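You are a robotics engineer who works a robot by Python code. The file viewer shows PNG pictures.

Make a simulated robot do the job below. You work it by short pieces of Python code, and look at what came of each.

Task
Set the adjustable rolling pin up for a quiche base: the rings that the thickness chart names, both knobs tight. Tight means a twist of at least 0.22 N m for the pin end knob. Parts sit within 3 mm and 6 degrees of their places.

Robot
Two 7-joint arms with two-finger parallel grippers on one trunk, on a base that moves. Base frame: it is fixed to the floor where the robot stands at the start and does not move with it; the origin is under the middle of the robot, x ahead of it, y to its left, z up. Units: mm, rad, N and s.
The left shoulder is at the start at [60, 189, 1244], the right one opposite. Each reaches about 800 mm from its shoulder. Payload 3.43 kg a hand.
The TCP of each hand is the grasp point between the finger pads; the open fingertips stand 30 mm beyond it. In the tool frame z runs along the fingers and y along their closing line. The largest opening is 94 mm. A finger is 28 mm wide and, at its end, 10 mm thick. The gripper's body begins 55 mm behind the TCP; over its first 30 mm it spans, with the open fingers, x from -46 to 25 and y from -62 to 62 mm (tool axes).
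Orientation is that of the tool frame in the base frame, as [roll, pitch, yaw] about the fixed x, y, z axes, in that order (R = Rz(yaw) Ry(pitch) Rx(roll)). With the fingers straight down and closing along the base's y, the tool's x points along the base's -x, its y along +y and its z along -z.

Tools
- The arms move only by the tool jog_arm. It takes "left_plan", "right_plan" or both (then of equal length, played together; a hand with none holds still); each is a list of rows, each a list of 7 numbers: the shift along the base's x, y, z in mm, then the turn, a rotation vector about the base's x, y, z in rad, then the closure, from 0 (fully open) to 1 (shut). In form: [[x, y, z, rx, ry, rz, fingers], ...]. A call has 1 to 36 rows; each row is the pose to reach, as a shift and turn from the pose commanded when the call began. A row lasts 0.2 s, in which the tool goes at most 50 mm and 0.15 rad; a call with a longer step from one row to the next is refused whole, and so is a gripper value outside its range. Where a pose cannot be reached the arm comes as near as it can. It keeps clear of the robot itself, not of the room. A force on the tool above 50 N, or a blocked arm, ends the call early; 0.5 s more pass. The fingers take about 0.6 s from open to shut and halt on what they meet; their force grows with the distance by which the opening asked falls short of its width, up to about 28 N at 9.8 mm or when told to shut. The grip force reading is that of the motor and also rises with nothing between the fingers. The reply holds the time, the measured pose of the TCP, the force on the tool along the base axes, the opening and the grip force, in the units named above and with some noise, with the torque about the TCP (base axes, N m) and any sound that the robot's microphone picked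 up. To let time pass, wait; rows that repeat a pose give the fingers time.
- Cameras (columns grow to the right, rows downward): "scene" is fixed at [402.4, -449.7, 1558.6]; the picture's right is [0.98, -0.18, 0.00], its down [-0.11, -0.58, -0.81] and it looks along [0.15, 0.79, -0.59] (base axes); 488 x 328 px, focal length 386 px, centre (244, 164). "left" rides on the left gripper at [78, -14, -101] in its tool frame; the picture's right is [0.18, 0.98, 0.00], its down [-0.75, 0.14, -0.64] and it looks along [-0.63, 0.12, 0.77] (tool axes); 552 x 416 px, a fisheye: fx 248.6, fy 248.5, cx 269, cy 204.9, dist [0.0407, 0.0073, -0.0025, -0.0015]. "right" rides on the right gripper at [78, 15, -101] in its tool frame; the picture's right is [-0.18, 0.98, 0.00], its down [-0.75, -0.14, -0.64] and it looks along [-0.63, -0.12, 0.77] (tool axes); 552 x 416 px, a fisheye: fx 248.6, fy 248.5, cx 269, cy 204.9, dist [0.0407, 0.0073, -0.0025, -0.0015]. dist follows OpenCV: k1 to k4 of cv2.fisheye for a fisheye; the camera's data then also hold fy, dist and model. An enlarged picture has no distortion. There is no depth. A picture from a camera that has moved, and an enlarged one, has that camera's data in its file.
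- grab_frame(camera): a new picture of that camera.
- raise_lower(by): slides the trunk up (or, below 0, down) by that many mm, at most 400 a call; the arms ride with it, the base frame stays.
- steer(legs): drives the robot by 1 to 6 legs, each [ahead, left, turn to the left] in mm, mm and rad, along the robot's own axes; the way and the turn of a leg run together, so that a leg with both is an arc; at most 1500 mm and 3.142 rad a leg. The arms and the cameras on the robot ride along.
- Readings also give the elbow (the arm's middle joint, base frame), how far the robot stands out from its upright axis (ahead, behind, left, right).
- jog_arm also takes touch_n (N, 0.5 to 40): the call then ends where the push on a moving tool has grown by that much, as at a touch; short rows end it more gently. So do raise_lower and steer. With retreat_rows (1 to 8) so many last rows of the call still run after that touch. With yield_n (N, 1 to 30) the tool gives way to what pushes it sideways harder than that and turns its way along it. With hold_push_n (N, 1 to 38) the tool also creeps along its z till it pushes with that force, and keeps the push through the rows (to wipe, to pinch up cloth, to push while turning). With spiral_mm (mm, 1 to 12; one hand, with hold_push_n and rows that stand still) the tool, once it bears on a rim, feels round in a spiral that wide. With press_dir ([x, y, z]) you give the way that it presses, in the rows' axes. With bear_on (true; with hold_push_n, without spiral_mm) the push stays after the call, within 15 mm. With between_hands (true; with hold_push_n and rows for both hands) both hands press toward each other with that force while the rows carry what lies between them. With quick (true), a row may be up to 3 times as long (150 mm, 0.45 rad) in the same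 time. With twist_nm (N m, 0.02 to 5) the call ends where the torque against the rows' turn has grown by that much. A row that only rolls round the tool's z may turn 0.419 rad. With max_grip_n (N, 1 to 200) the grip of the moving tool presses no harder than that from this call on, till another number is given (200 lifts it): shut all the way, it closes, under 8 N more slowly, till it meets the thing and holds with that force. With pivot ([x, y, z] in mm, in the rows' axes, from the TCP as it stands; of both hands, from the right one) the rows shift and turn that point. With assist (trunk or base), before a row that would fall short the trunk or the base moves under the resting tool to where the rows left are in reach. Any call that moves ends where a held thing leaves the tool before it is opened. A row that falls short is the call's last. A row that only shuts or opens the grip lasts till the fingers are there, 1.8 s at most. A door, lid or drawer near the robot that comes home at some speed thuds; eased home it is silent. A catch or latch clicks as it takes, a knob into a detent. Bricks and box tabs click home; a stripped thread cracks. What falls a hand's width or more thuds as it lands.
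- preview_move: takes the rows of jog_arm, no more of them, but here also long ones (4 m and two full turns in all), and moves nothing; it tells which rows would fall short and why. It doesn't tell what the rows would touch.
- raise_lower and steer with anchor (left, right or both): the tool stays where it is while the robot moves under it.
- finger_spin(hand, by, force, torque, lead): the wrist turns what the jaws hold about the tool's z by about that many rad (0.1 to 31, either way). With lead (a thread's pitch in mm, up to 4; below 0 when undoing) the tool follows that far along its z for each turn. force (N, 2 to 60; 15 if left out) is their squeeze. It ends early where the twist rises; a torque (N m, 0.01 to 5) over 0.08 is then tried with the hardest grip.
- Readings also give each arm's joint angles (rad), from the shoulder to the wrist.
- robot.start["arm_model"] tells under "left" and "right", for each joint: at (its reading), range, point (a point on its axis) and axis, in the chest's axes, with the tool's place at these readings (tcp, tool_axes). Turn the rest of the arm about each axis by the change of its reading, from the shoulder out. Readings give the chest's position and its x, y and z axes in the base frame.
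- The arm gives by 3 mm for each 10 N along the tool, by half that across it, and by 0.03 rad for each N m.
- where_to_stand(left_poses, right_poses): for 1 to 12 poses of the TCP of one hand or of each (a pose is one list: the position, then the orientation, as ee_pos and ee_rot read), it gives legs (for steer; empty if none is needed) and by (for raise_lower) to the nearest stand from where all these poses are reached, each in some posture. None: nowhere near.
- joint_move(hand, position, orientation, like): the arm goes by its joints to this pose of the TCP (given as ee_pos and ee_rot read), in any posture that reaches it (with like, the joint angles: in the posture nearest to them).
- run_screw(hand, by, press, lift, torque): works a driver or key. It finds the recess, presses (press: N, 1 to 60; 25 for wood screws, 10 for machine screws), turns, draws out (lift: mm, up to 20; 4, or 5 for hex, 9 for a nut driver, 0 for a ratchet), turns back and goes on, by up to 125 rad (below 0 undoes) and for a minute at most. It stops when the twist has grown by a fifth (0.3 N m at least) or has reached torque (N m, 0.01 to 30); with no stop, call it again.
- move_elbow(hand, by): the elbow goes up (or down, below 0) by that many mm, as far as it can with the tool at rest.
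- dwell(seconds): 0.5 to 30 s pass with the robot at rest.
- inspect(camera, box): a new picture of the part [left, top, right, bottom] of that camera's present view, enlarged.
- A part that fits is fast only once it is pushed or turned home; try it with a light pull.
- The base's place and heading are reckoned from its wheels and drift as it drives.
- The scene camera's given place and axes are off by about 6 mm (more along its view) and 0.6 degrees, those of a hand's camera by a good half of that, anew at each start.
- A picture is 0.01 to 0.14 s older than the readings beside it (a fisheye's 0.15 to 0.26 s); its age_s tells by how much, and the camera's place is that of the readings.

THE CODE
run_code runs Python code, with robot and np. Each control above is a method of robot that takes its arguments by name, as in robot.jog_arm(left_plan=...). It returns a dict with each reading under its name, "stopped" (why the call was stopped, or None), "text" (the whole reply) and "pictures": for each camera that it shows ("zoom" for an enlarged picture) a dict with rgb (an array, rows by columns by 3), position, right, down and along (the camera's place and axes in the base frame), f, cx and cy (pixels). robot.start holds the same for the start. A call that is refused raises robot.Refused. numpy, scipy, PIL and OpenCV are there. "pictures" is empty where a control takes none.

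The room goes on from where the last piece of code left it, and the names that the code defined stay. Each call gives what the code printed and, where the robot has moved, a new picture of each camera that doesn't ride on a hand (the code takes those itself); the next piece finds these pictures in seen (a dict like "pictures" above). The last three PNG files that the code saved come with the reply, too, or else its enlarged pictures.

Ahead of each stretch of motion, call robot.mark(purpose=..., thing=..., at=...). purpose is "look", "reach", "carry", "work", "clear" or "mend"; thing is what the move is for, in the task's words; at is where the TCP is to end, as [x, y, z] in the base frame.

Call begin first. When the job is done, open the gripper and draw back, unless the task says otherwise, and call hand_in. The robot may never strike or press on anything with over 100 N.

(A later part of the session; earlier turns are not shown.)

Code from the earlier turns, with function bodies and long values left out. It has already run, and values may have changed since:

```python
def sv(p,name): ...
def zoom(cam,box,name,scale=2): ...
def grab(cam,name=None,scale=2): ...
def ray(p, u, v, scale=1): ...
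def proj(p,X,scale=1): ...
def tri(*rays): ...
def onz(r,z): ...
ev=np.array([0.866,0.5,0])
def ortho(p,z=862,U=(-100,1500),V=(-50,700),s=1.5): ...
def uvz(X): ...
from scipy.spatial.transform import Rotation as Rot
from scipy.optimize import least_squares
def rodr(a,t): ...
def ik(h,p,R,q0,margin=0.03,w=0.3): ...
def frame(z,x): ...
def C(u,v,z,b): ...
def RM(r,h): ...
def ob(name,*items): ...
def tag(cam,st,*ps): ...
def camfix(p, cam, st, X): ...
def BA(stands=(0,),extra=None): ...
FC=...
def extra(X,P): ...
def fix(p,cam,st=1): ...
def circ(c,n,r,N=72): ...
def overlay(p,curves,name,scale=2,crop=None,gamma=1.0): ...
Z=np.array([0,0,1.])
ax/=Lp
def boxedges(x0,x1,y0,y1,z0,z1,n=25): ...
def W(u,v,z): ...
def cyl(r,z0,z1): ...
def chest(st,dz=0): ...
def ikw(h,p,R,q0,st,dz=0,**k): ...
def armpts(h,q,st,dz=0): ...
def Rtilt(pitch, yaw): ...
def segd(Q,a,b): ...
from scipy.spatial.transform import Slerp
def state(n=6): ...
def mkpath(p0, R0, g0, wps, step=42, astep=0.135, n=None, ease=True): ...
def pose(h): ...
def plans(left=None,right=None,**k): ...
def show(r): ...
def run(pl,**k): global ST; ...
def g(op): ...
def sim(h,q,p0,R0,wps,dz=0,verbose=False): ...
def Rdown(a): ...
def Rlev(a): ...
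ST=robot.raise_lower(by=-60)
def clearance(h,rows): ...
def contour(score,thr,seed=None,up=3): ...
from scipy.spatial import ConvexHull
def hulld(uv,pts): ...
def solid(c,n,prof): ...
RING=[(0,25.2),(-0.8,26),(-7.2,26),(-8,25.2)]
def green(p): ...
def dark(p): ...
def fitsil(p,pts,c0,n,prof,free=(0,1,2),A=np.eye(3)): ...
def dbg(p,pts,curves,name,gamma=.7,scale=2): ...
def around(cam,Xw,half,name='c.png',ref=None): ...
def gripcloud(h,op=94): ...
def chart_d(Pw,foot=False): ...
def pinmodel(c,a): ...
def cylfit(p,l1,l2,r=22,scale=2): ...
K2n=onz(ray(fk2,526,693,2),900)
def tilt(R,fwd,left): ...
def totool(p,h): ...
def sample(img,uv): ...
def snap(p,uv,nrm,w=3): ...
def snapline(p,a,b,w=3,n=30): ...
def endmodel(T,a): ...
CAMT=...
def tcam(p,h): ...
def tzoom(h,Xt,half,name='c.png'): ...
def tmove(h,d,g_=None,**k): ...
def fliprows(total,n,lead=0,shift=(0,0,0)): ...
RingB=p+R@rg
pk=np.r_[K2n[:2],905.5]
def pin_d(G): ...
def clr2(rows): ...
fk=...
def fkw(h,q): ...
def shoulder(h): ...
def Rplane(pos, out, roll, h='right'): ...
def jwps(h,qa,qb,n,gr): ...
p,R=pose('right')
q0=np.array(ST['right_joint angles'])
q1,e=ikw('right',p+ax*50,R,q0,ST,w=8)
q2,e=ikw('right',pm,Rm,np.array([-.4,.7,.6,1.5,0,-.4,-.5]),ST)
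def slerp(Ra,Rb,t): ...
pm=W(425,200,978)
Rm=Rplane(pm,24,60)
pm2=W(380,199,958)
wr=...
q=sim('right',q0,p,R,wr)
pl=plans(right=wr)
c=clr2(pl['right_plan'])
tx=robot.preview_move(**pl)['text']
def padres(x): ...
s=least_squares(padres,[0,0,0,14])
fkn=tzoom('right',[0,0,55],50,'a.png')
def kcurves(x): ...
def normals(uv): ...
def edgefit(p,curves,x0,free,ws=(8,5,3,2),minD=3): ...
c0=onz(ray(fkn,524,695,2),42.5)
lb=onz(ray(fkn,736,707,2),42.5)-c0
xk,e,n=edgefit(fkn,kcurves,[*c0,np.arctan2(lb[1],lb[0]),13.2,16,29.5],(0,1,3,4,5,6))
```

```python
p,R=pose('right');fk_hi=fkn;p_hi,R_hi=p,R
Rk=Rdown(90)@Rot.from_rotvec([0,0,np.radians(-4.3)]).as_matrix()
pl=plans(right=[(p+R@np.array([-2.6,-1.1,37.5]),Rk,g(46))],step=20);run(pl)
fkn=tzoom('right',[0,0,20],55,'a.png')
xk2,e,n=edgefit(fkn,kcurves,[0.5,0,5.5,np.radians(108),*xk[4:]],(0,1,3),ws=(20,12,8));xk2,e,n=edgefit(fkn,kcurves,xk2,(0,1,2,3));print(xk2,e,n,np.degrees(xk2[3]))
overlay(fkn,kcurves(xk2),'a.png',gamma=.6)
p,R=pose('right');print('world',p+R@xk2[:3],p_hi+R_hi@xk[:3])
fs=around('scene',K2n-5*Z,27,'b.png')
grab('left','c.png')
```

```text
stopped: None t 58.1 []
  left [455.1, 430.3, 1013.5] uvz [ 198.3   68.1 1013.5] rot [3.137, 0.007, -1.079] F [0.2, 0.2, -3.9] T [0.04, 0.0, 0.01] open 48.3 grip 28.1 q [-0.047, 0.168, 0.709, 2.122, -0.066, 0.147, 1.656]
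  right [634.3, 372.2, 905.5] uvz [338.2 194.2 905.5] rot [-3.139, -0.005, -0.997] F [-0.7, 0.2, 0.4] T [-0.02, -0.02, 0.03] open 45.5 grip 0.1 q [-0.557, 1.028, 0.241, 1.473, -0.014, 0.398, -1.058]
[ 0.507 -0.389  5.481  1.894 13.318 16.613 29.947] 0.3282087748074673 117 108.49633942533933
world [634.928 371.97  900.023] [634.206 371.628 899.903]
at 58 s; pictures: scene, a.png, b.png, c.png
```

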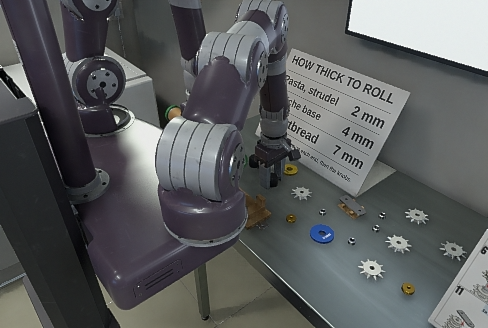

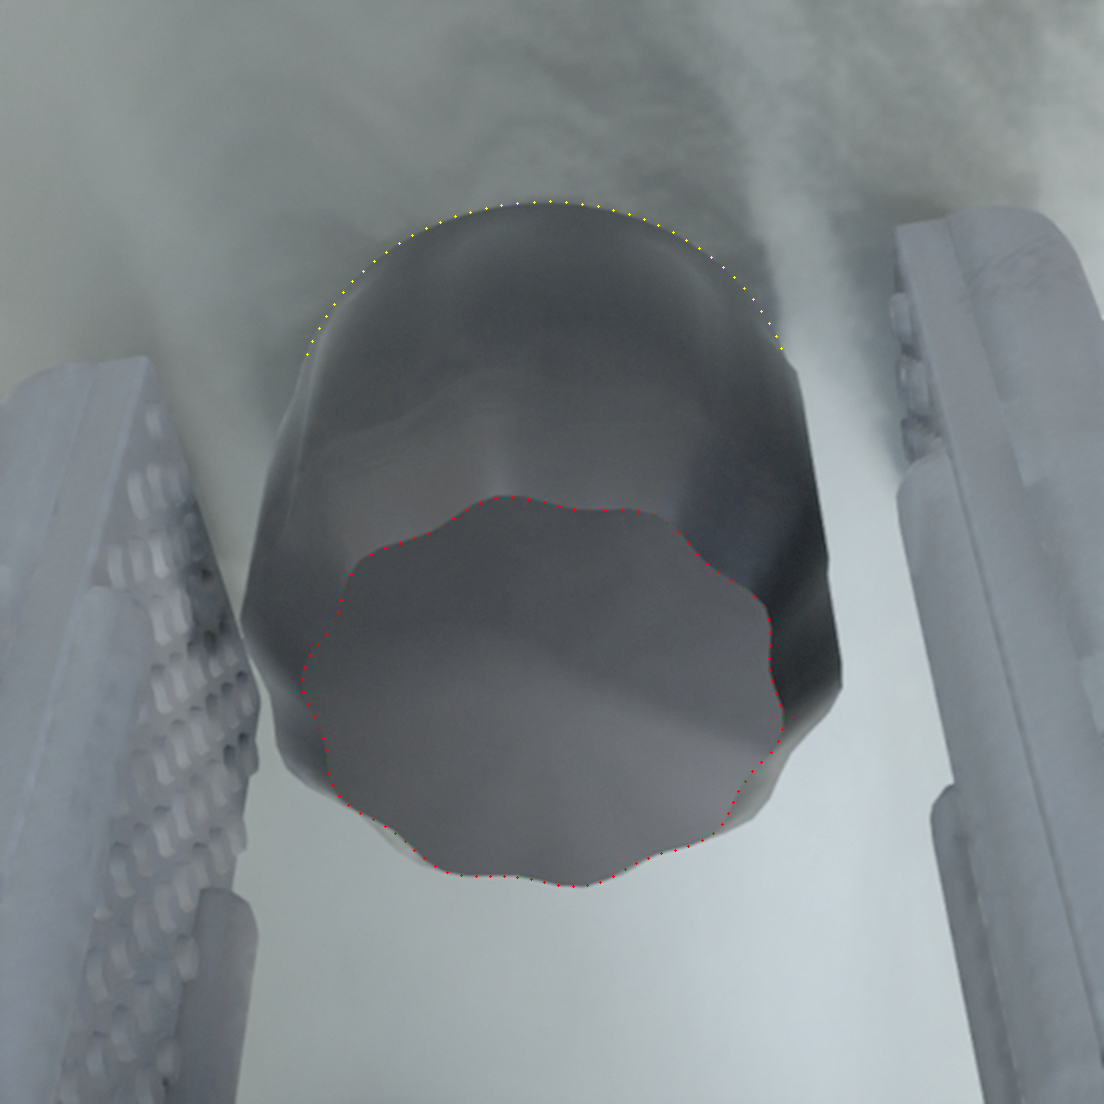

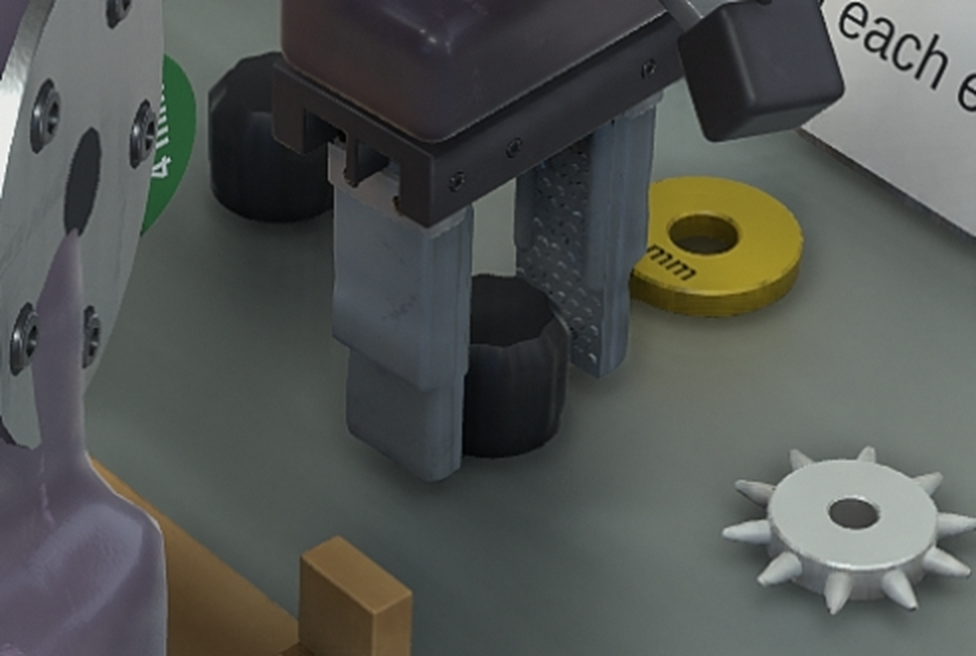

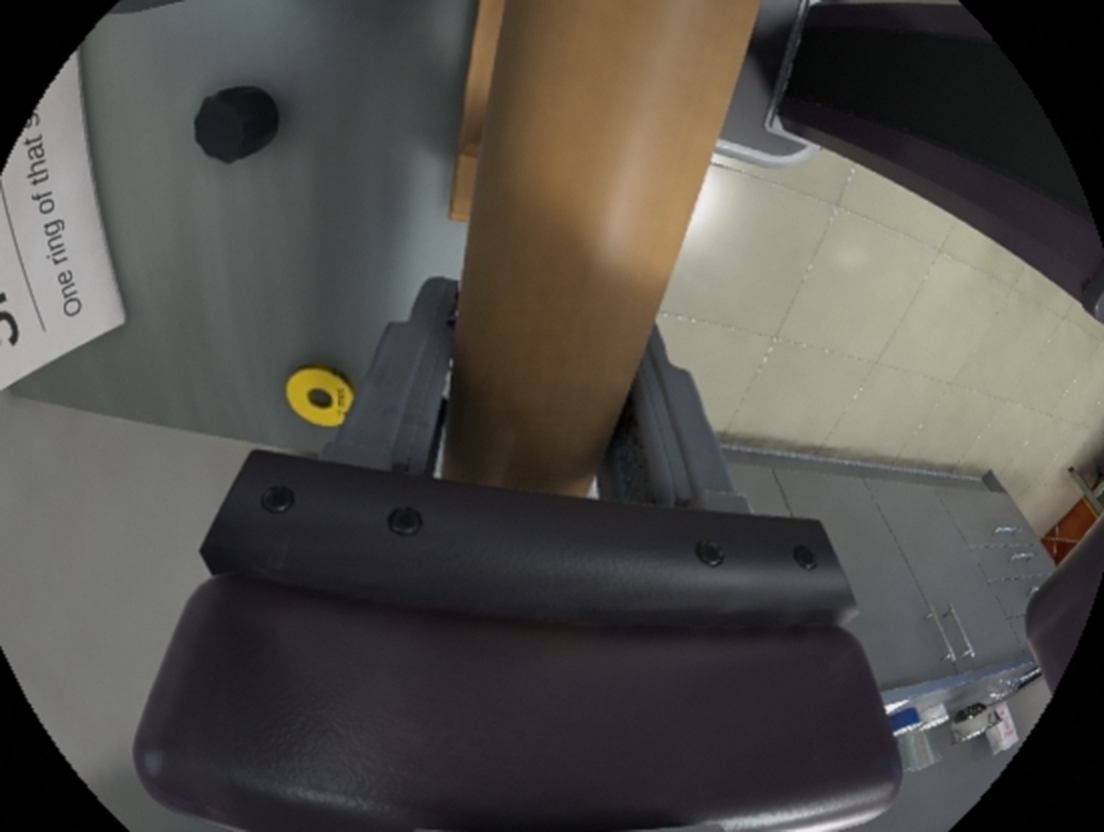

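```python
r=run({'right_plan':[[0,0,0,0,0,0,1.]]})
def Rz(a): return Rot.from_rotvec([0,0,a]).as_matrix()
def withj7(wps,j7s,h='right'):
    p,R=pose(h);q=np.array(ST[h+'_joint angles']);out=[]
    for w,j in zip(wps,j7s):
        z=w[1][:,2];axs=np.cross(R[:,2],z);Rn=Rot.from_rotvec(axs/max(1e-9,np.linalg.norm(axs))*np.arccos(np.clip(R[:,2]@z,-1,1))).as_matrix()@R
        R0_=R@Rz(-q[6]);Rn=Rn@Rz(-q[6]);q[6]=0
        q=sim(h,q,p,R0_,[(w[0],Rn,0)]);Rn=Rn@Rz(j-q[6]);q[6]=j;out.append((w[0],Rn,w[2]));p,R=w[0],Rn
    return out
p,R=pose('right');pStand=RingB+ax*92
robot.mark(purpose='carry',thing='first pin end knob to the stud',at=(RingB+ax*45).round(1).tolist())
wr=[(p+30*Z,R,1),(pm2,Rplane(pm2,11,0),1),(pm,Rplane(pm,24,0),1),(W(468,140,1002),slerp(Rlev(-90),Rplane(pm,45,50),.62),1),(pStand,Rlev(0),1)]
wr=withj7(wr,[-1.1,-1.7,-2.4,-2.5,-2.6])
q=sim('right',np.array(ST['right_joint angles']),p,R,wr)
pl=plans(right=wr);c=clr2(pl['right_plan']);tx=robot.preview_move(**pl)['text'];print(tx)
if 31<r['right_opening']<36 and 'short' not in tx and c[:,:3].min()>15:
    run(pl)
    fz=tzoom('right',[0,0,75],70,'a.png')
    fkn=tzoom('right',[0,0,20],55,'b.png');xk3,e,n=edgefit(fkn,kcurves,xk2,(0,1,2,3));print(xk3,e,n);overlay(fkn,kcurves(xk3),'b.png',gamma=.6)
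    zA=zoom('scene',[135,86,216,140],'c.png')
```

```text
stopped: None t 59.3 []
  left [455.0, 430.4, 1013.5] uvz [ 198.2   68.  1013.5] rot [3.137, 0.007, -1.079] F [-0.3, 0.2, -4.8] T [0.0, -0.01, -0.01] open 48.3 grip 28.4 q [-0.047, 0.168, 0.709, 2.122, -0.066, 0.147, 1.656]
  right [634.0, 372.2, 905.4] uvz [338.1 193.9 905.4] rot [-3.138, -0.002, -0.995] F [-0.4, -0.3, 0.7] T [-0.05, -0.03, -0.02] open 32.8 grip 28.4 q [-0.555, 1.025, 0.244, 1.477, -0.009, 0.391, -1.063]
right end q [-0.56  0.95  0.23  1.52 -0.01  0.43 -0.  ] worst 0.0 jump 0.04
right end q [-0.46  0.76  0.33  1.75 -0.01  0.11 -0.09] worst 0.1 jump 0.08
right end q [-0.36  0.61  0.44  1.94  0.   -0.28 -0.11] worst 1.1 jump 0.08
right end q [ 0.14  0.67  0.43  2.18 -1.14 -0.86  0.47] worst 0.3 jump 0.15
right end q [ 0.36  1.13  0.44  1.88 -1.89 -1.47  0.04] worst 0.0 jump 0.05
right end q [ 0.36  0.6   1.39  1.17 -1.9  -1.57 -2.31] worst 1.1 jump 0.13
pin,lefthand,chart,low [[45, 62, 117, 901], [41, 57, 118, 912], [39, 59, 117, 917], [40, 66, 117, 919], [45, 75, 117, 922], [43, 81, 119, 925], [46, 82, 120, 928], [54, 85, 123, 932], [59, 92, 127, 935], [57, 101, 133, 939], [57, 110, 144, 942], [63, 124, 152, 946], [71, 136, 161, 949], [75, 147, 171, 953], [80, 158, 182, 957], [74, 164, 191, 960], [66, 164, 201, 963], [57, 157, 212, 966], [50, 151, 225, 970], [45, 146, 233, 970], [42, 142, 238, 963], [39, 138, 244, 958], [38, 135, 246, 955]]
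every row is in reach
stopped: None t 64.4 []
  left [455.5, 429.5, 1013.9] uvz [ 199.2   68.  1013.9] rot [3.136, 0.01, -1.08] F [-0.1, 0.2, -3.4] T [0.0, -0.02, 0.0] open 48.3 grip 28.0 q [-0.047, 0.169, 0.709, 2.121, -0.066, 0.147, 1.656]
  right [577.6, 208.3, 1016.2] uvz [ 451.8   63.1 1016.2] rot [-1.574, -0.723, 0.49] F [0.3, 0.1, 0.3] T [-0.04, 0.04, -0.01] open 32.8 grip 28.2 q [0.361, 0.56, 1.454, 1.122, -1.902, -1.571, -2.29]
[ 1.029  0.043  5.572  1.89  13.318 16.613 29.947] 0.31752178275743026 124
at 64 s; pictures: scene, a.png, b.png, c.png
```

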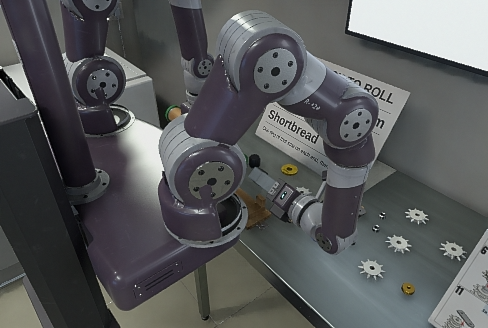

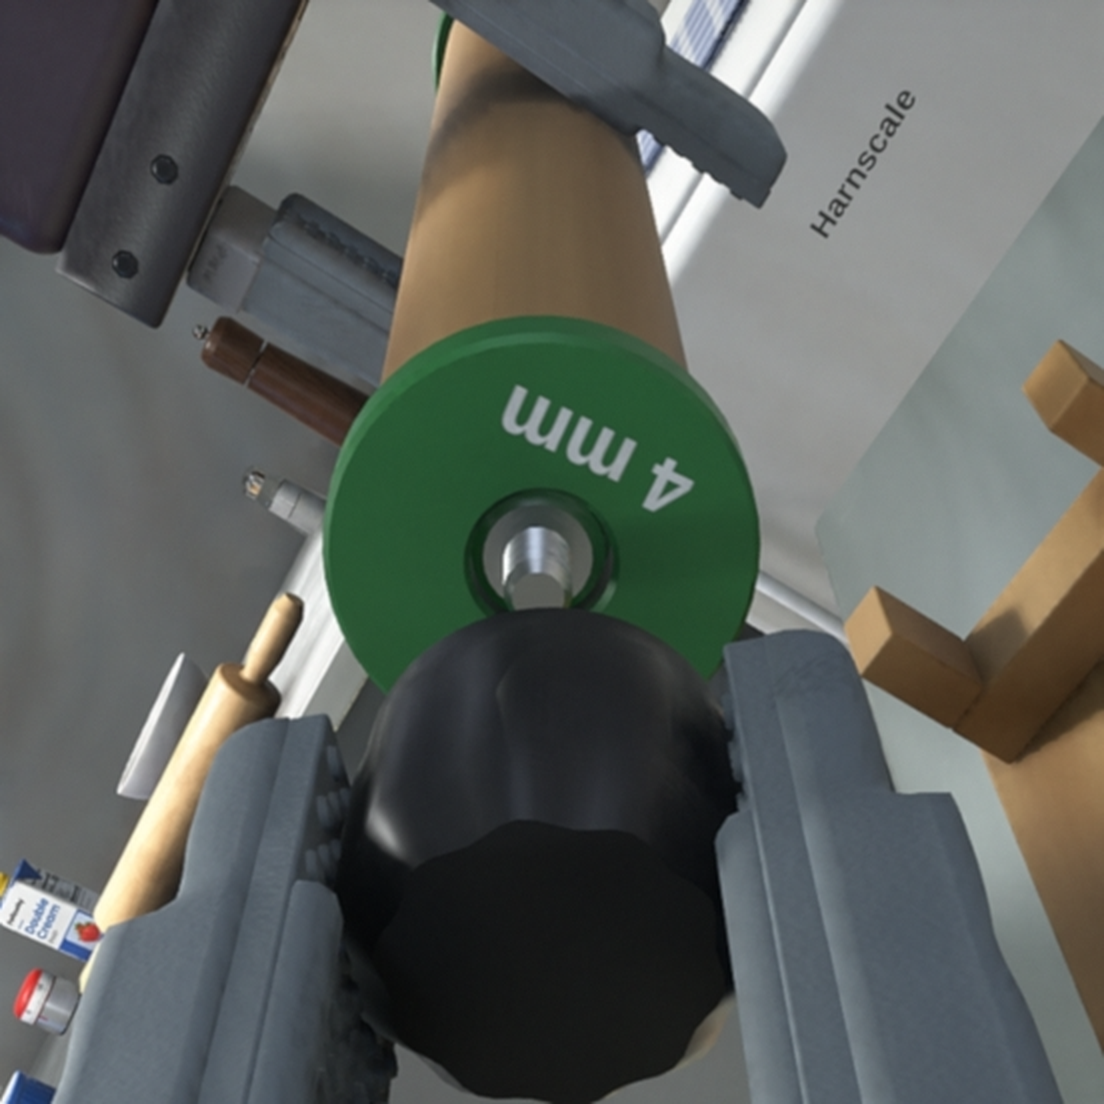

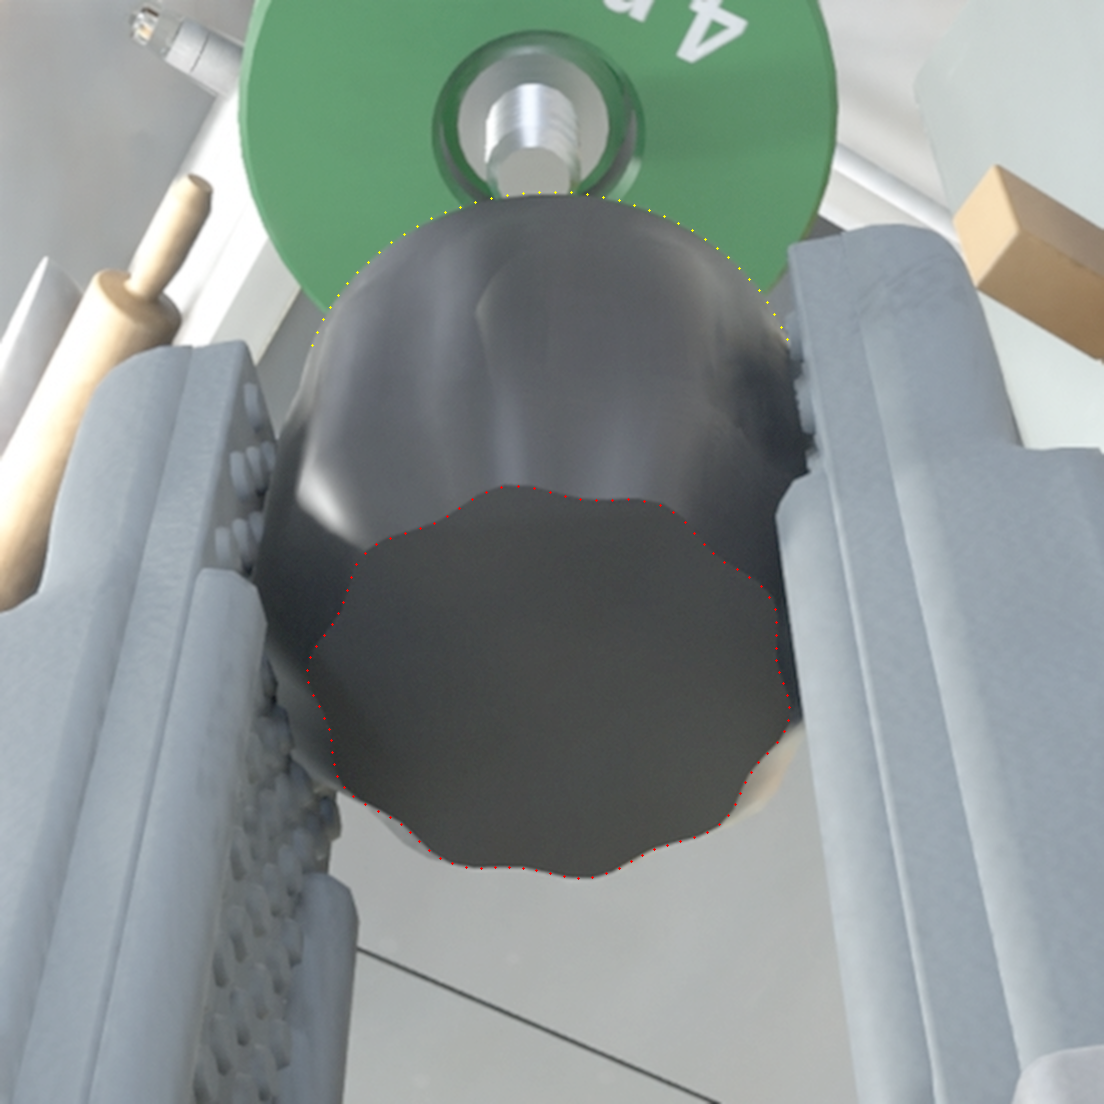

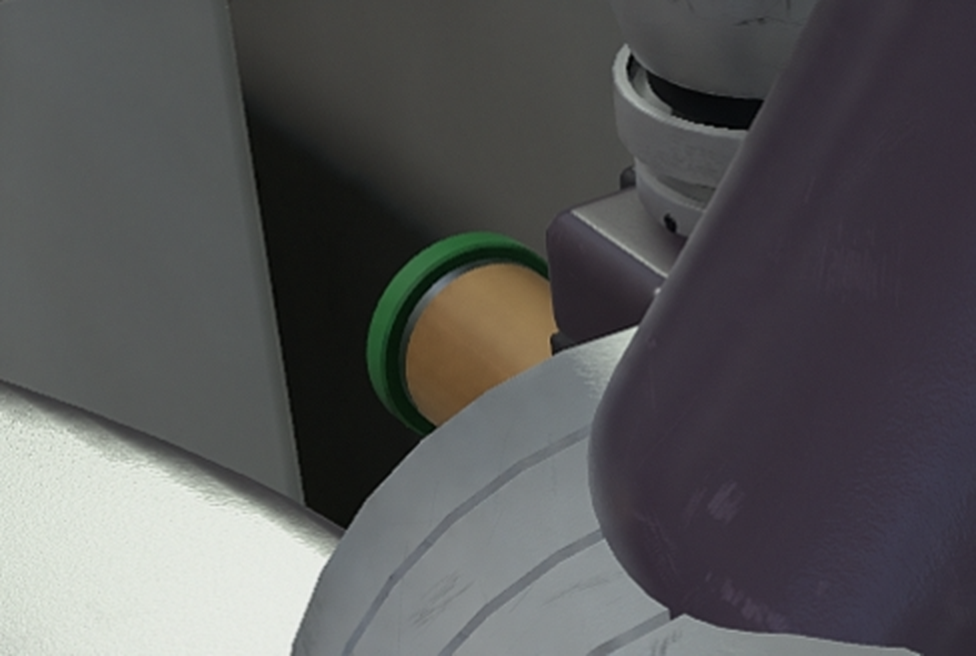

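```python
def measure_end(f,rg0,show_=None):
    pts=contour(green(f),0.25);hull=ConvexHull(pts);pts=pts[hulld(pts[hull.vertices],pts)>-1.5]
    rg,e=fitsil(f,pts,np.array(rg0,float),-Z,RING)
    c,a=rg.copy(),Z.copy()
    for w in (8,3):
        v=c-f['position'];v-=a*(v@a);D=np.linalg.norm(v);v/=D;s=np.cross(a,v);ls=[]
        for sg in (-1,1):
            t=c-v*22*22/D+sg*s*22*np.sqrt(1-(22/D)**2)
            uv=proj(f,np.array([t+a*z for z in np.arange(45,130,2)]),2);uv=uv[uv[:,1]>8]
            ls.append(snapline(f,uv[0],uv[-1],w))
        c,a=cylfit(f,*ls,scale=1);a*=np.sign(a[2]);c=c+a*(rg[2]-c[2])/a[2]
    dn=pose('right')[1].T@(-Z)
    T=rg-0.45*dn-a*10.2
    print('ring',rg,round(e,2),'pin axis',c,a,'stud tip',T)
    if show_: dbg(f,pts,[solid(rg,-Z,RING)]+endmodel(T,a)[:3],show_)
    return T,a,c
T,a,c=measure_end(fz,[0,0,95],'b.png')
p,R=pose('right');kb=xk3[:3]+Z*xk3[6]
Tw=p+R@T;aw=R@a;print('stud',uvz(Tw),'earlier',uvz(RingB+ax*10.2+.45*Z),'axis',aw,-pose('left')[1][:,0])
aw=(aw-pose('left')[1]@np.array([1,.002,-.003]))/2
Rn=frame(aw,(R@Rz(-0.48))[:,0]);pn=Tw-Rn@(kb+6*Z)
run(plans(right=[(pn,Rn,1)],step=18))
fz=tzoom('right',[0,0,55],68,'a.png');T,a,c=measure_end(fz,[0,0,52],'a.png');print('knob mouth to stud',T-kb)
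fs=around('scene',Tw+ax*30,27,'c.png')
```

```text
ring [-4.031 -2.158 96.384] 0.28 pin axis [-2.934 -2.332 96.384] [ 0.008 -0.011  1.   ] stud tip [-3.818 -2.388 86.184]
stud [ 365.516   61.788 1015.257] earlier [ 367.164   64.923 1014.786] axis [-0.469  0.883  0.011] [-0.471  0.882  0.01 ]
stopped: None t 65.8 []
  left [455.4, 429.7, 1013.7] uvz [ 199.    68.  1013.7] rot [3.136, 0.008, -1.08] F [-0.2, -0.8, -3.9] T [0.02, 0.0, 0.01] open 48.3 grip 27.9 q [-0.047, 0.176, 0.716, 2.115, -0.07, 0.14, 1.66]
  right [551.8, 247.5, 1012.4] uvz [ 405.    60.4 1012.4] rot [-1.561, -1.202, 0.485] F [-0.7, 0.4, -0.2] T [0.02, 0.03, 0.01] open 32.8 grip 28.0 q [0.18, 0.572, 1.477, 1.134, -1.726, -1.569, -2.815]
ring [ 1.475  0.186 52.674] 0.38 pin axis [ 2.235  0.217 52.674] [ 0.005 -0.003  1.   ] stud tip [ 1.842  0.055 42.476]
knob mouth to stud [0.813 0.011 6.957]
at 66 s; pictures: scene, b.png, a.png, c.png
```

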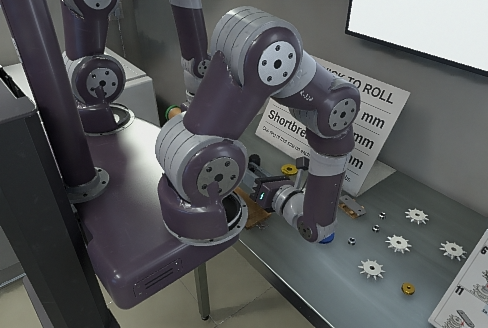

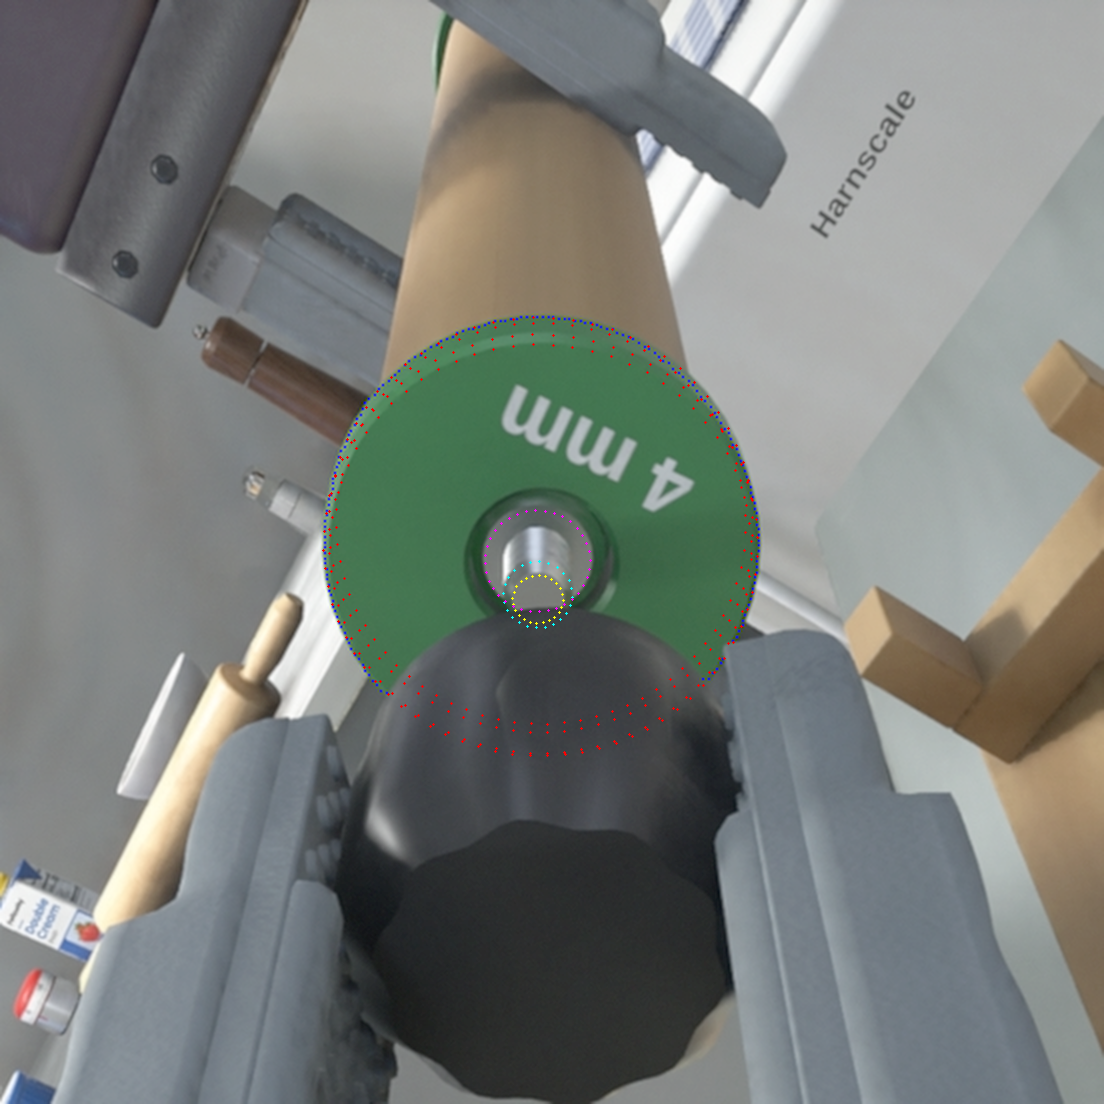

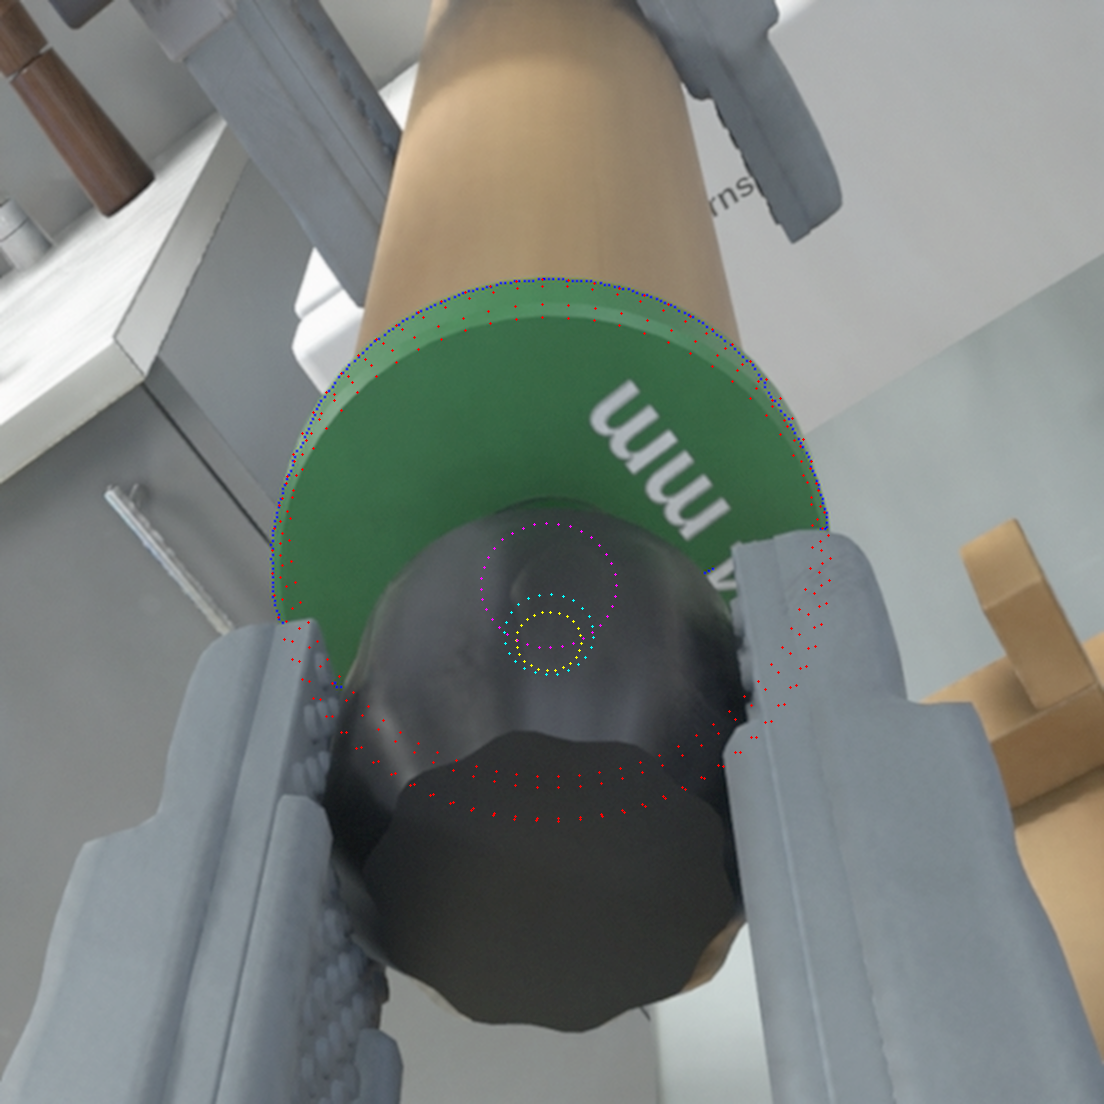

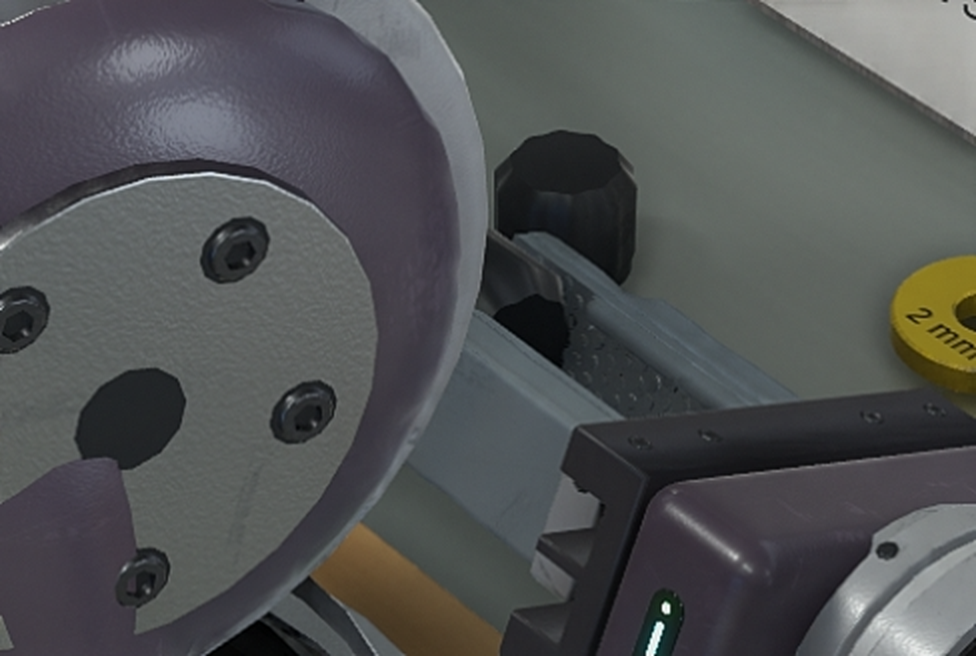

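```python
p,R=pose('right')
robot.mark(purpose='work',thing='first pin end knob, set on the stud and screw on',at=(p+R@np.array([0,0,17.])).round(1).tolist())
def trow(R,d,roll=0,g_=1.): return list(map(float,R@np.array(d,float)))+list(map(float,R[:,2]*roll))+[g_]
run({'right_plan':[trow(R,[.4,0,z]) for z in (2,4,5)]})
fz=tzoom('right',[0,0,50],68,'a.png');T,a,c=measure_end(fz,[0,0,48]);d=T-kb;print('knob mouth to stud',d)
if np.hypot(d[0],d[1])<2:
    run({'right_plan':[trow(R,[d[0]*.8,d[1]*.8,z]) for z in np.arange(.5,14,1.5)]},touch_n=4)
    fz=tzoom('right',[0,0,45],68,'a.png');T,a,c=measure_end(fz,[0,0,44],'a.png')
    xk4,e,n=edgefit(fz,kcurves,xk3,(0,1,2,3));print(xk4,e);print('knob mouth to stud',T-kb)
```

```text
stopped: None t 66.5 []
  left [454.4, 430.0, 1013.3] uvz [ 198.2   67.3 1013.3] rot [3.136, 0.01, -1.08] F [-2.9, 6.4, -3.7] T [0.02, 0.01, -0.01] open 48.3 grip 28.1 q [-0.044, 0.176, 0.716, 2.114, -0.079, 0.14, 1.665]
  right [551.3, 249.4, 1012.2] uvz [ 403.1   60.9 1012.2] rot [-1.555, -1.201, 0.477] F [2.6, -6.0, 0.6] T [0.05, 0.0, -0.03] open 32.8 grip 28.2 q [0.173, 0.574, 1.477, 1.134, -1.717, -1.571, -2.817]
ring [ 1.327  0.255 49.095] 0.36 pin axis [ 2.24   0.32  49.095] [ 0.006 -0.004  1.   ] stud tip [ 1.685  0.135 38.897]
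knob mouth to stud [0.656 0.092 3.379]
stopped: stopped in row 3 (right hand): the force on the tool changed by as much as was asked; the commanded pose now lies on the row's line, as far along as the tool got t 67.6 []
  left [454.2, 430.4, 1013.6] uvz [ 197.8   67.3 1013.6] rot [3.136, 0.008, -1.08] F [-0.4, 0.8, -5.4] T [0.06, 0.0, -0.01] open 48.3 grip 27.9 q [-0.04, 0.176, 0.714, 2.115, -0.07, 0.14, 1.651]
  right [550.1, 250.2, 1012.1] uvz [ 401.8   60.3 1012.1] rot [-1.56, -1.201, 0.484] F [0.9, -0.5, -0.2] T [0.0, 0.02, 0.01] open 32.8 grip 28.2 q [0.171, 0.569, 1.477, 1.136, -1.716, -1.569, -2.812]
ring [ 0.8   -0.504 49.143] 0.39 pin axis [ 1.644 -0.408 49.143] [ 0.008 -0.004  1.   ] stud tip [ 1.133 -0.625 38.946]
[ 1.159  0.11   5.375  1.896 13.318 16.613 29.947] 0.2434306710821876
knob mouth to stud [ 0.105 -0.669  3.427]
at 68 s; pictures: scene, a.png
```

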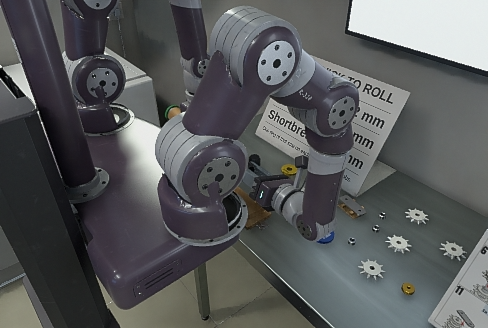

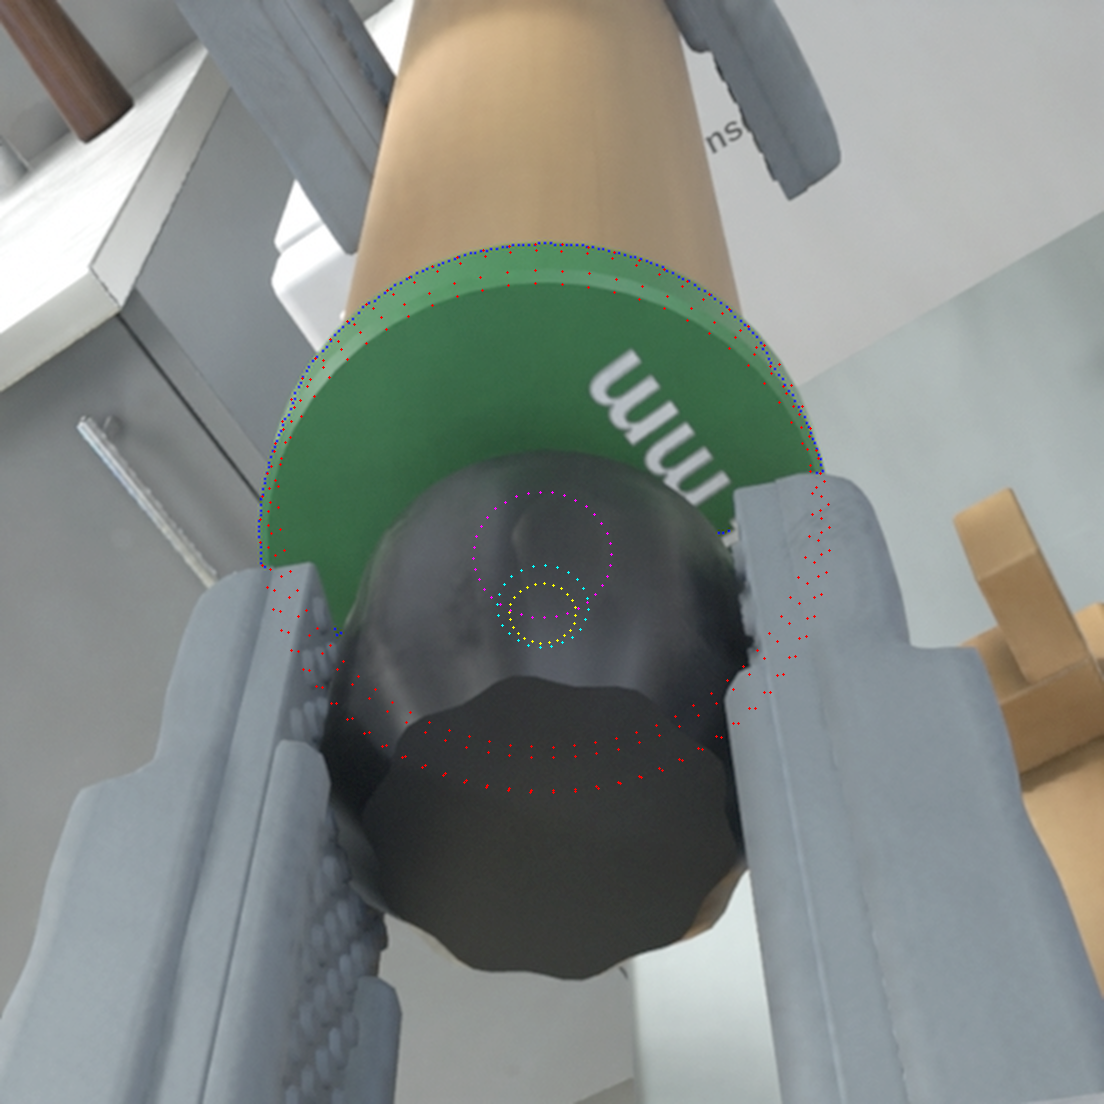

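```python
p,R=pose('right')
kb=np.array([-0.5,-0.25,38.9])
run({'right_plan':[trow(R,[.3,0,-1.5]),trow(R,[1.9,-.3,-1.5])]+[trow(R,[1.9,-.3,z]) for z in np.arange(0,12,1.5)]},touch_n=3.5)
fz=tzoom('right',[0,0,45],68,'a.png');T,a,c=measure_end(fz,[0,0,47],'a.png')
xk4,e,n=edgefit(fz,kcurves,xk3,(0,1,2,3));print(xk4,e);print('knob mouth to stud',T-kb,'went',R.T@(pose('right')[0]-p))
zA=zoom('scene',[135,86,216,140],'c.png')
```

```text
stopped: stopped in row 9 (right hand): the force on the tool changed by as much as was asked; the commanded pose now lies on the row's line, as far along as the tool got t 69.9 []
  left [454.1, 430.4, 1013.6] uvz [ 197.7   67.2 1013.6] rot [3.136, 0.007, -1.081] F [-0.9, 0.9, -3.6] T [-0.05, 0.0, -0.07] open 48.3 grip 27.6 q [-0.038, 0.178, 0.712, 2.117, -0.058, 0.138, 1.637]
  right [547.7, 255.0, 1015.3] uvz [ 396.4   60.6 1015.3] rot [-1.559, -1.201, 0.482] F [1.1, -0.6, -1.3] T [0.03, 0.0, -0.06] open 32.8 grip 27.7 q [0.15, 0.557, 1.478, 1.147, -1.693, -1.571, -2.813]
ring [-1.624 -0.315 45.519] 0.33 pin axis [-0.161 -0.127 45.519] [ 0.005 -0.001  1.   ] stud tip [-1.259 -0.471 35.321]
[ 0.871  0.103  5.628  1.891 13.318 16.613 29.947] 0.2547998610950891
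knob mouth to stud [-0.759 -0.221 -3.579] went [ 3.023 -0.997  5.377]
at 70 s; pictures: scene, a.png, c.png
```

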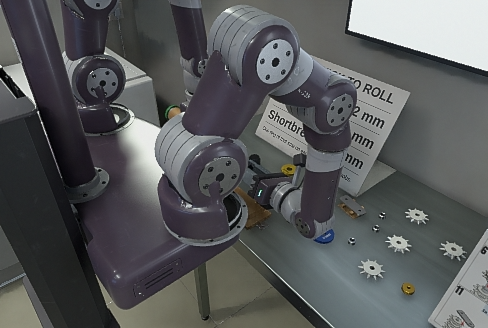

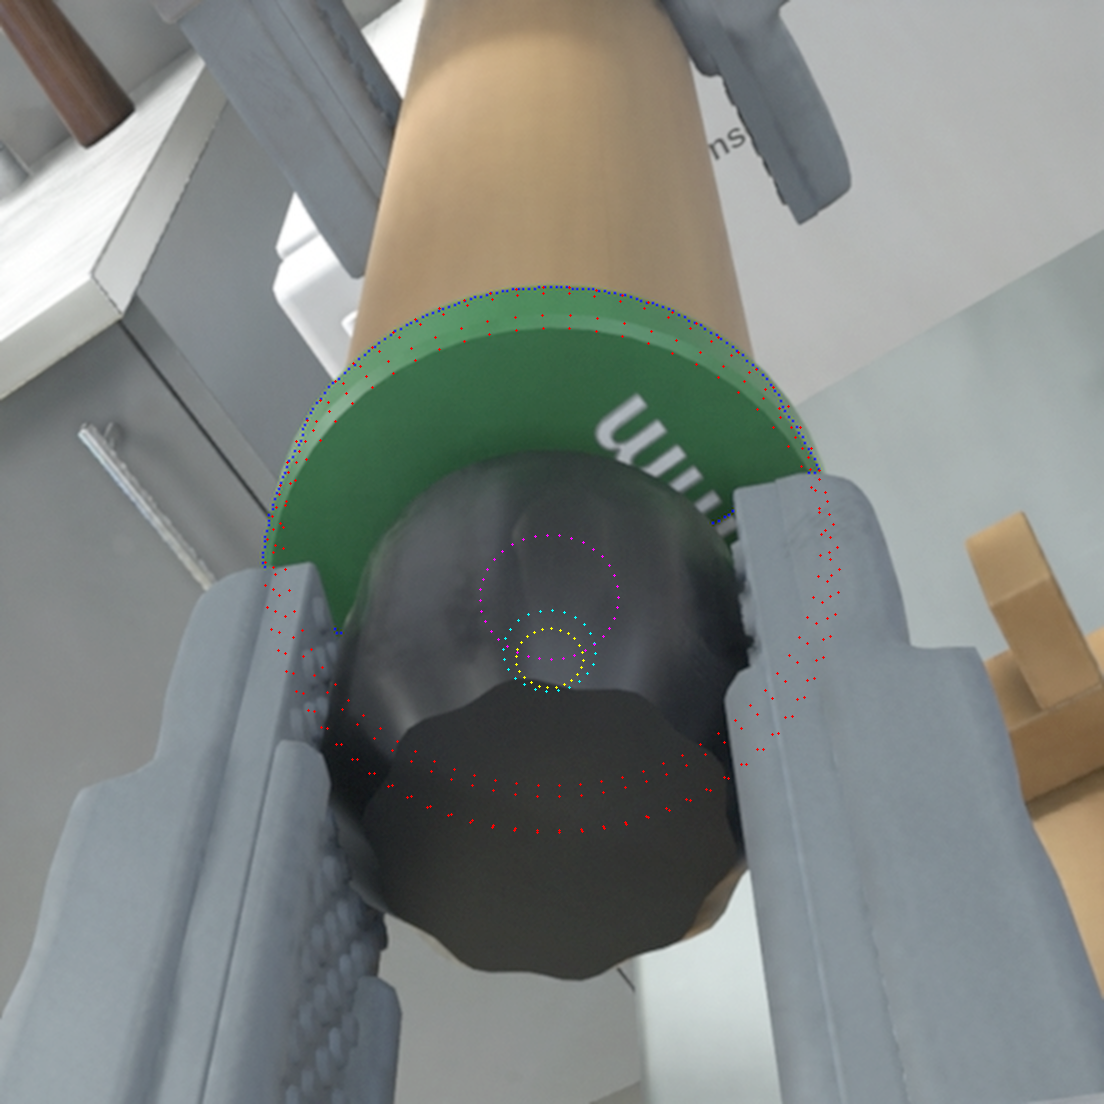

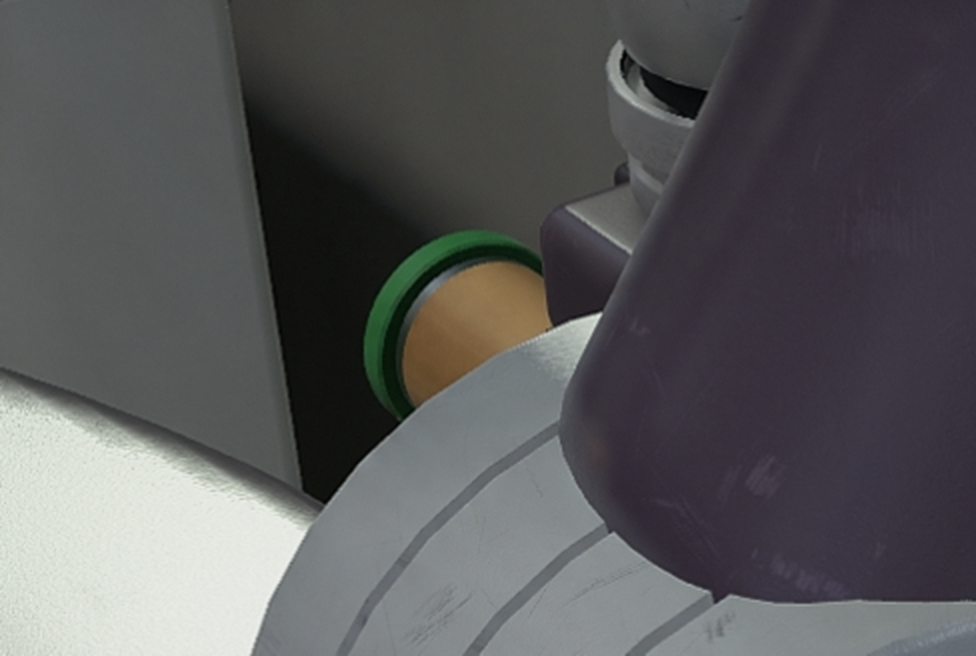

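```python
def rel(): return float((pose('right')[0]-pose('left')[0])@ax)
p,R=pose('right');rel0=rel()
tot=2.85-ST['right_joint angles'][6]
rows=[trow(R,[0,0,0],0)]*2+[trow(R,[0,0,0],t) for t in np.linspace(0,tot,17)[1:]]
r=run({'right_plan':rows},hold_push_n=4,twist_nm=0.2);print(r['text'][:400]);print('advance',rel0-rel())
fz=tzoom('right',[0,0,45],68,'a.png');T,a,c=measure_end(fz,[0,0,45])
xk4,e,n=edgefit(fz,kcurves,xk3,(0,1,2,3));print(xk4,e);print('knob mouth to stud',T-kb)
zA=zoom('scene',[135,86,216,140],'c.png')
```

```text
stopped: None t 73.9 []
  left [453.2, 431.1, 1014.4] uvz [ 196.7   66.8 1014.4] rot [3.136, 0.007, -1.081] F [-2.6, 3.1, -3.3] T [-0.08, -0.03, -0.01] open 48.3 grip 28.4 q [-0.037, 0.178, 0.71, 2.119, -0.054, 0.138, 1.632]
  right [548.3, 257.1, 1015.7] uvz [ 394.9   62.2 1015.7] rot [1.544, -1.324, -2.625] F [1.7, -4.0, -0.1] T [0.06, -0.02, -0.05] open 32.8 grip 28.0 q [0.143, 1.101, 0.543, 1.859, -1.681, -1.536, 2.534]
clock: 73.9
left_ee_pos: [453.2, 431.1, 1014.4]
left_ee_rot: [3.136, 0.007, -1.081]
left_force: [-2.6, 3.1, -3.3]
left_torque: [-0.08, -0.03, -0.01]
left_opening: 48.3
left_grip_force: 28.4
left_joint angles: [-0.037, 0.178, 0.71, 2.119, -0.054, 0.138, 1.632]
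left_elbow: [393.3, 397.5, 1482.7]
right_ee_pos: [548.3, 257.1, 1015.7]
right_ee_rot: [1.544, -1.324, -2.625]
right_force: [1.7, -4.0, -0.1]
advance 0.5191180261766135
ring [-1.386 -0.517 43.508] 0.24 pin axis [-0.508 -0.072 43.508] [0.006 0.001 1.   ] stud tip [-1.013 -0.421 33.311]
[ 0.976  0.066  5.569  1.898 13.318 16.613 29.947] 0.1994572955636917
knob mouth to stud [-0.513 -0.171 -5.589]
at 74 s; pictures: scene, a.png, c.png
```

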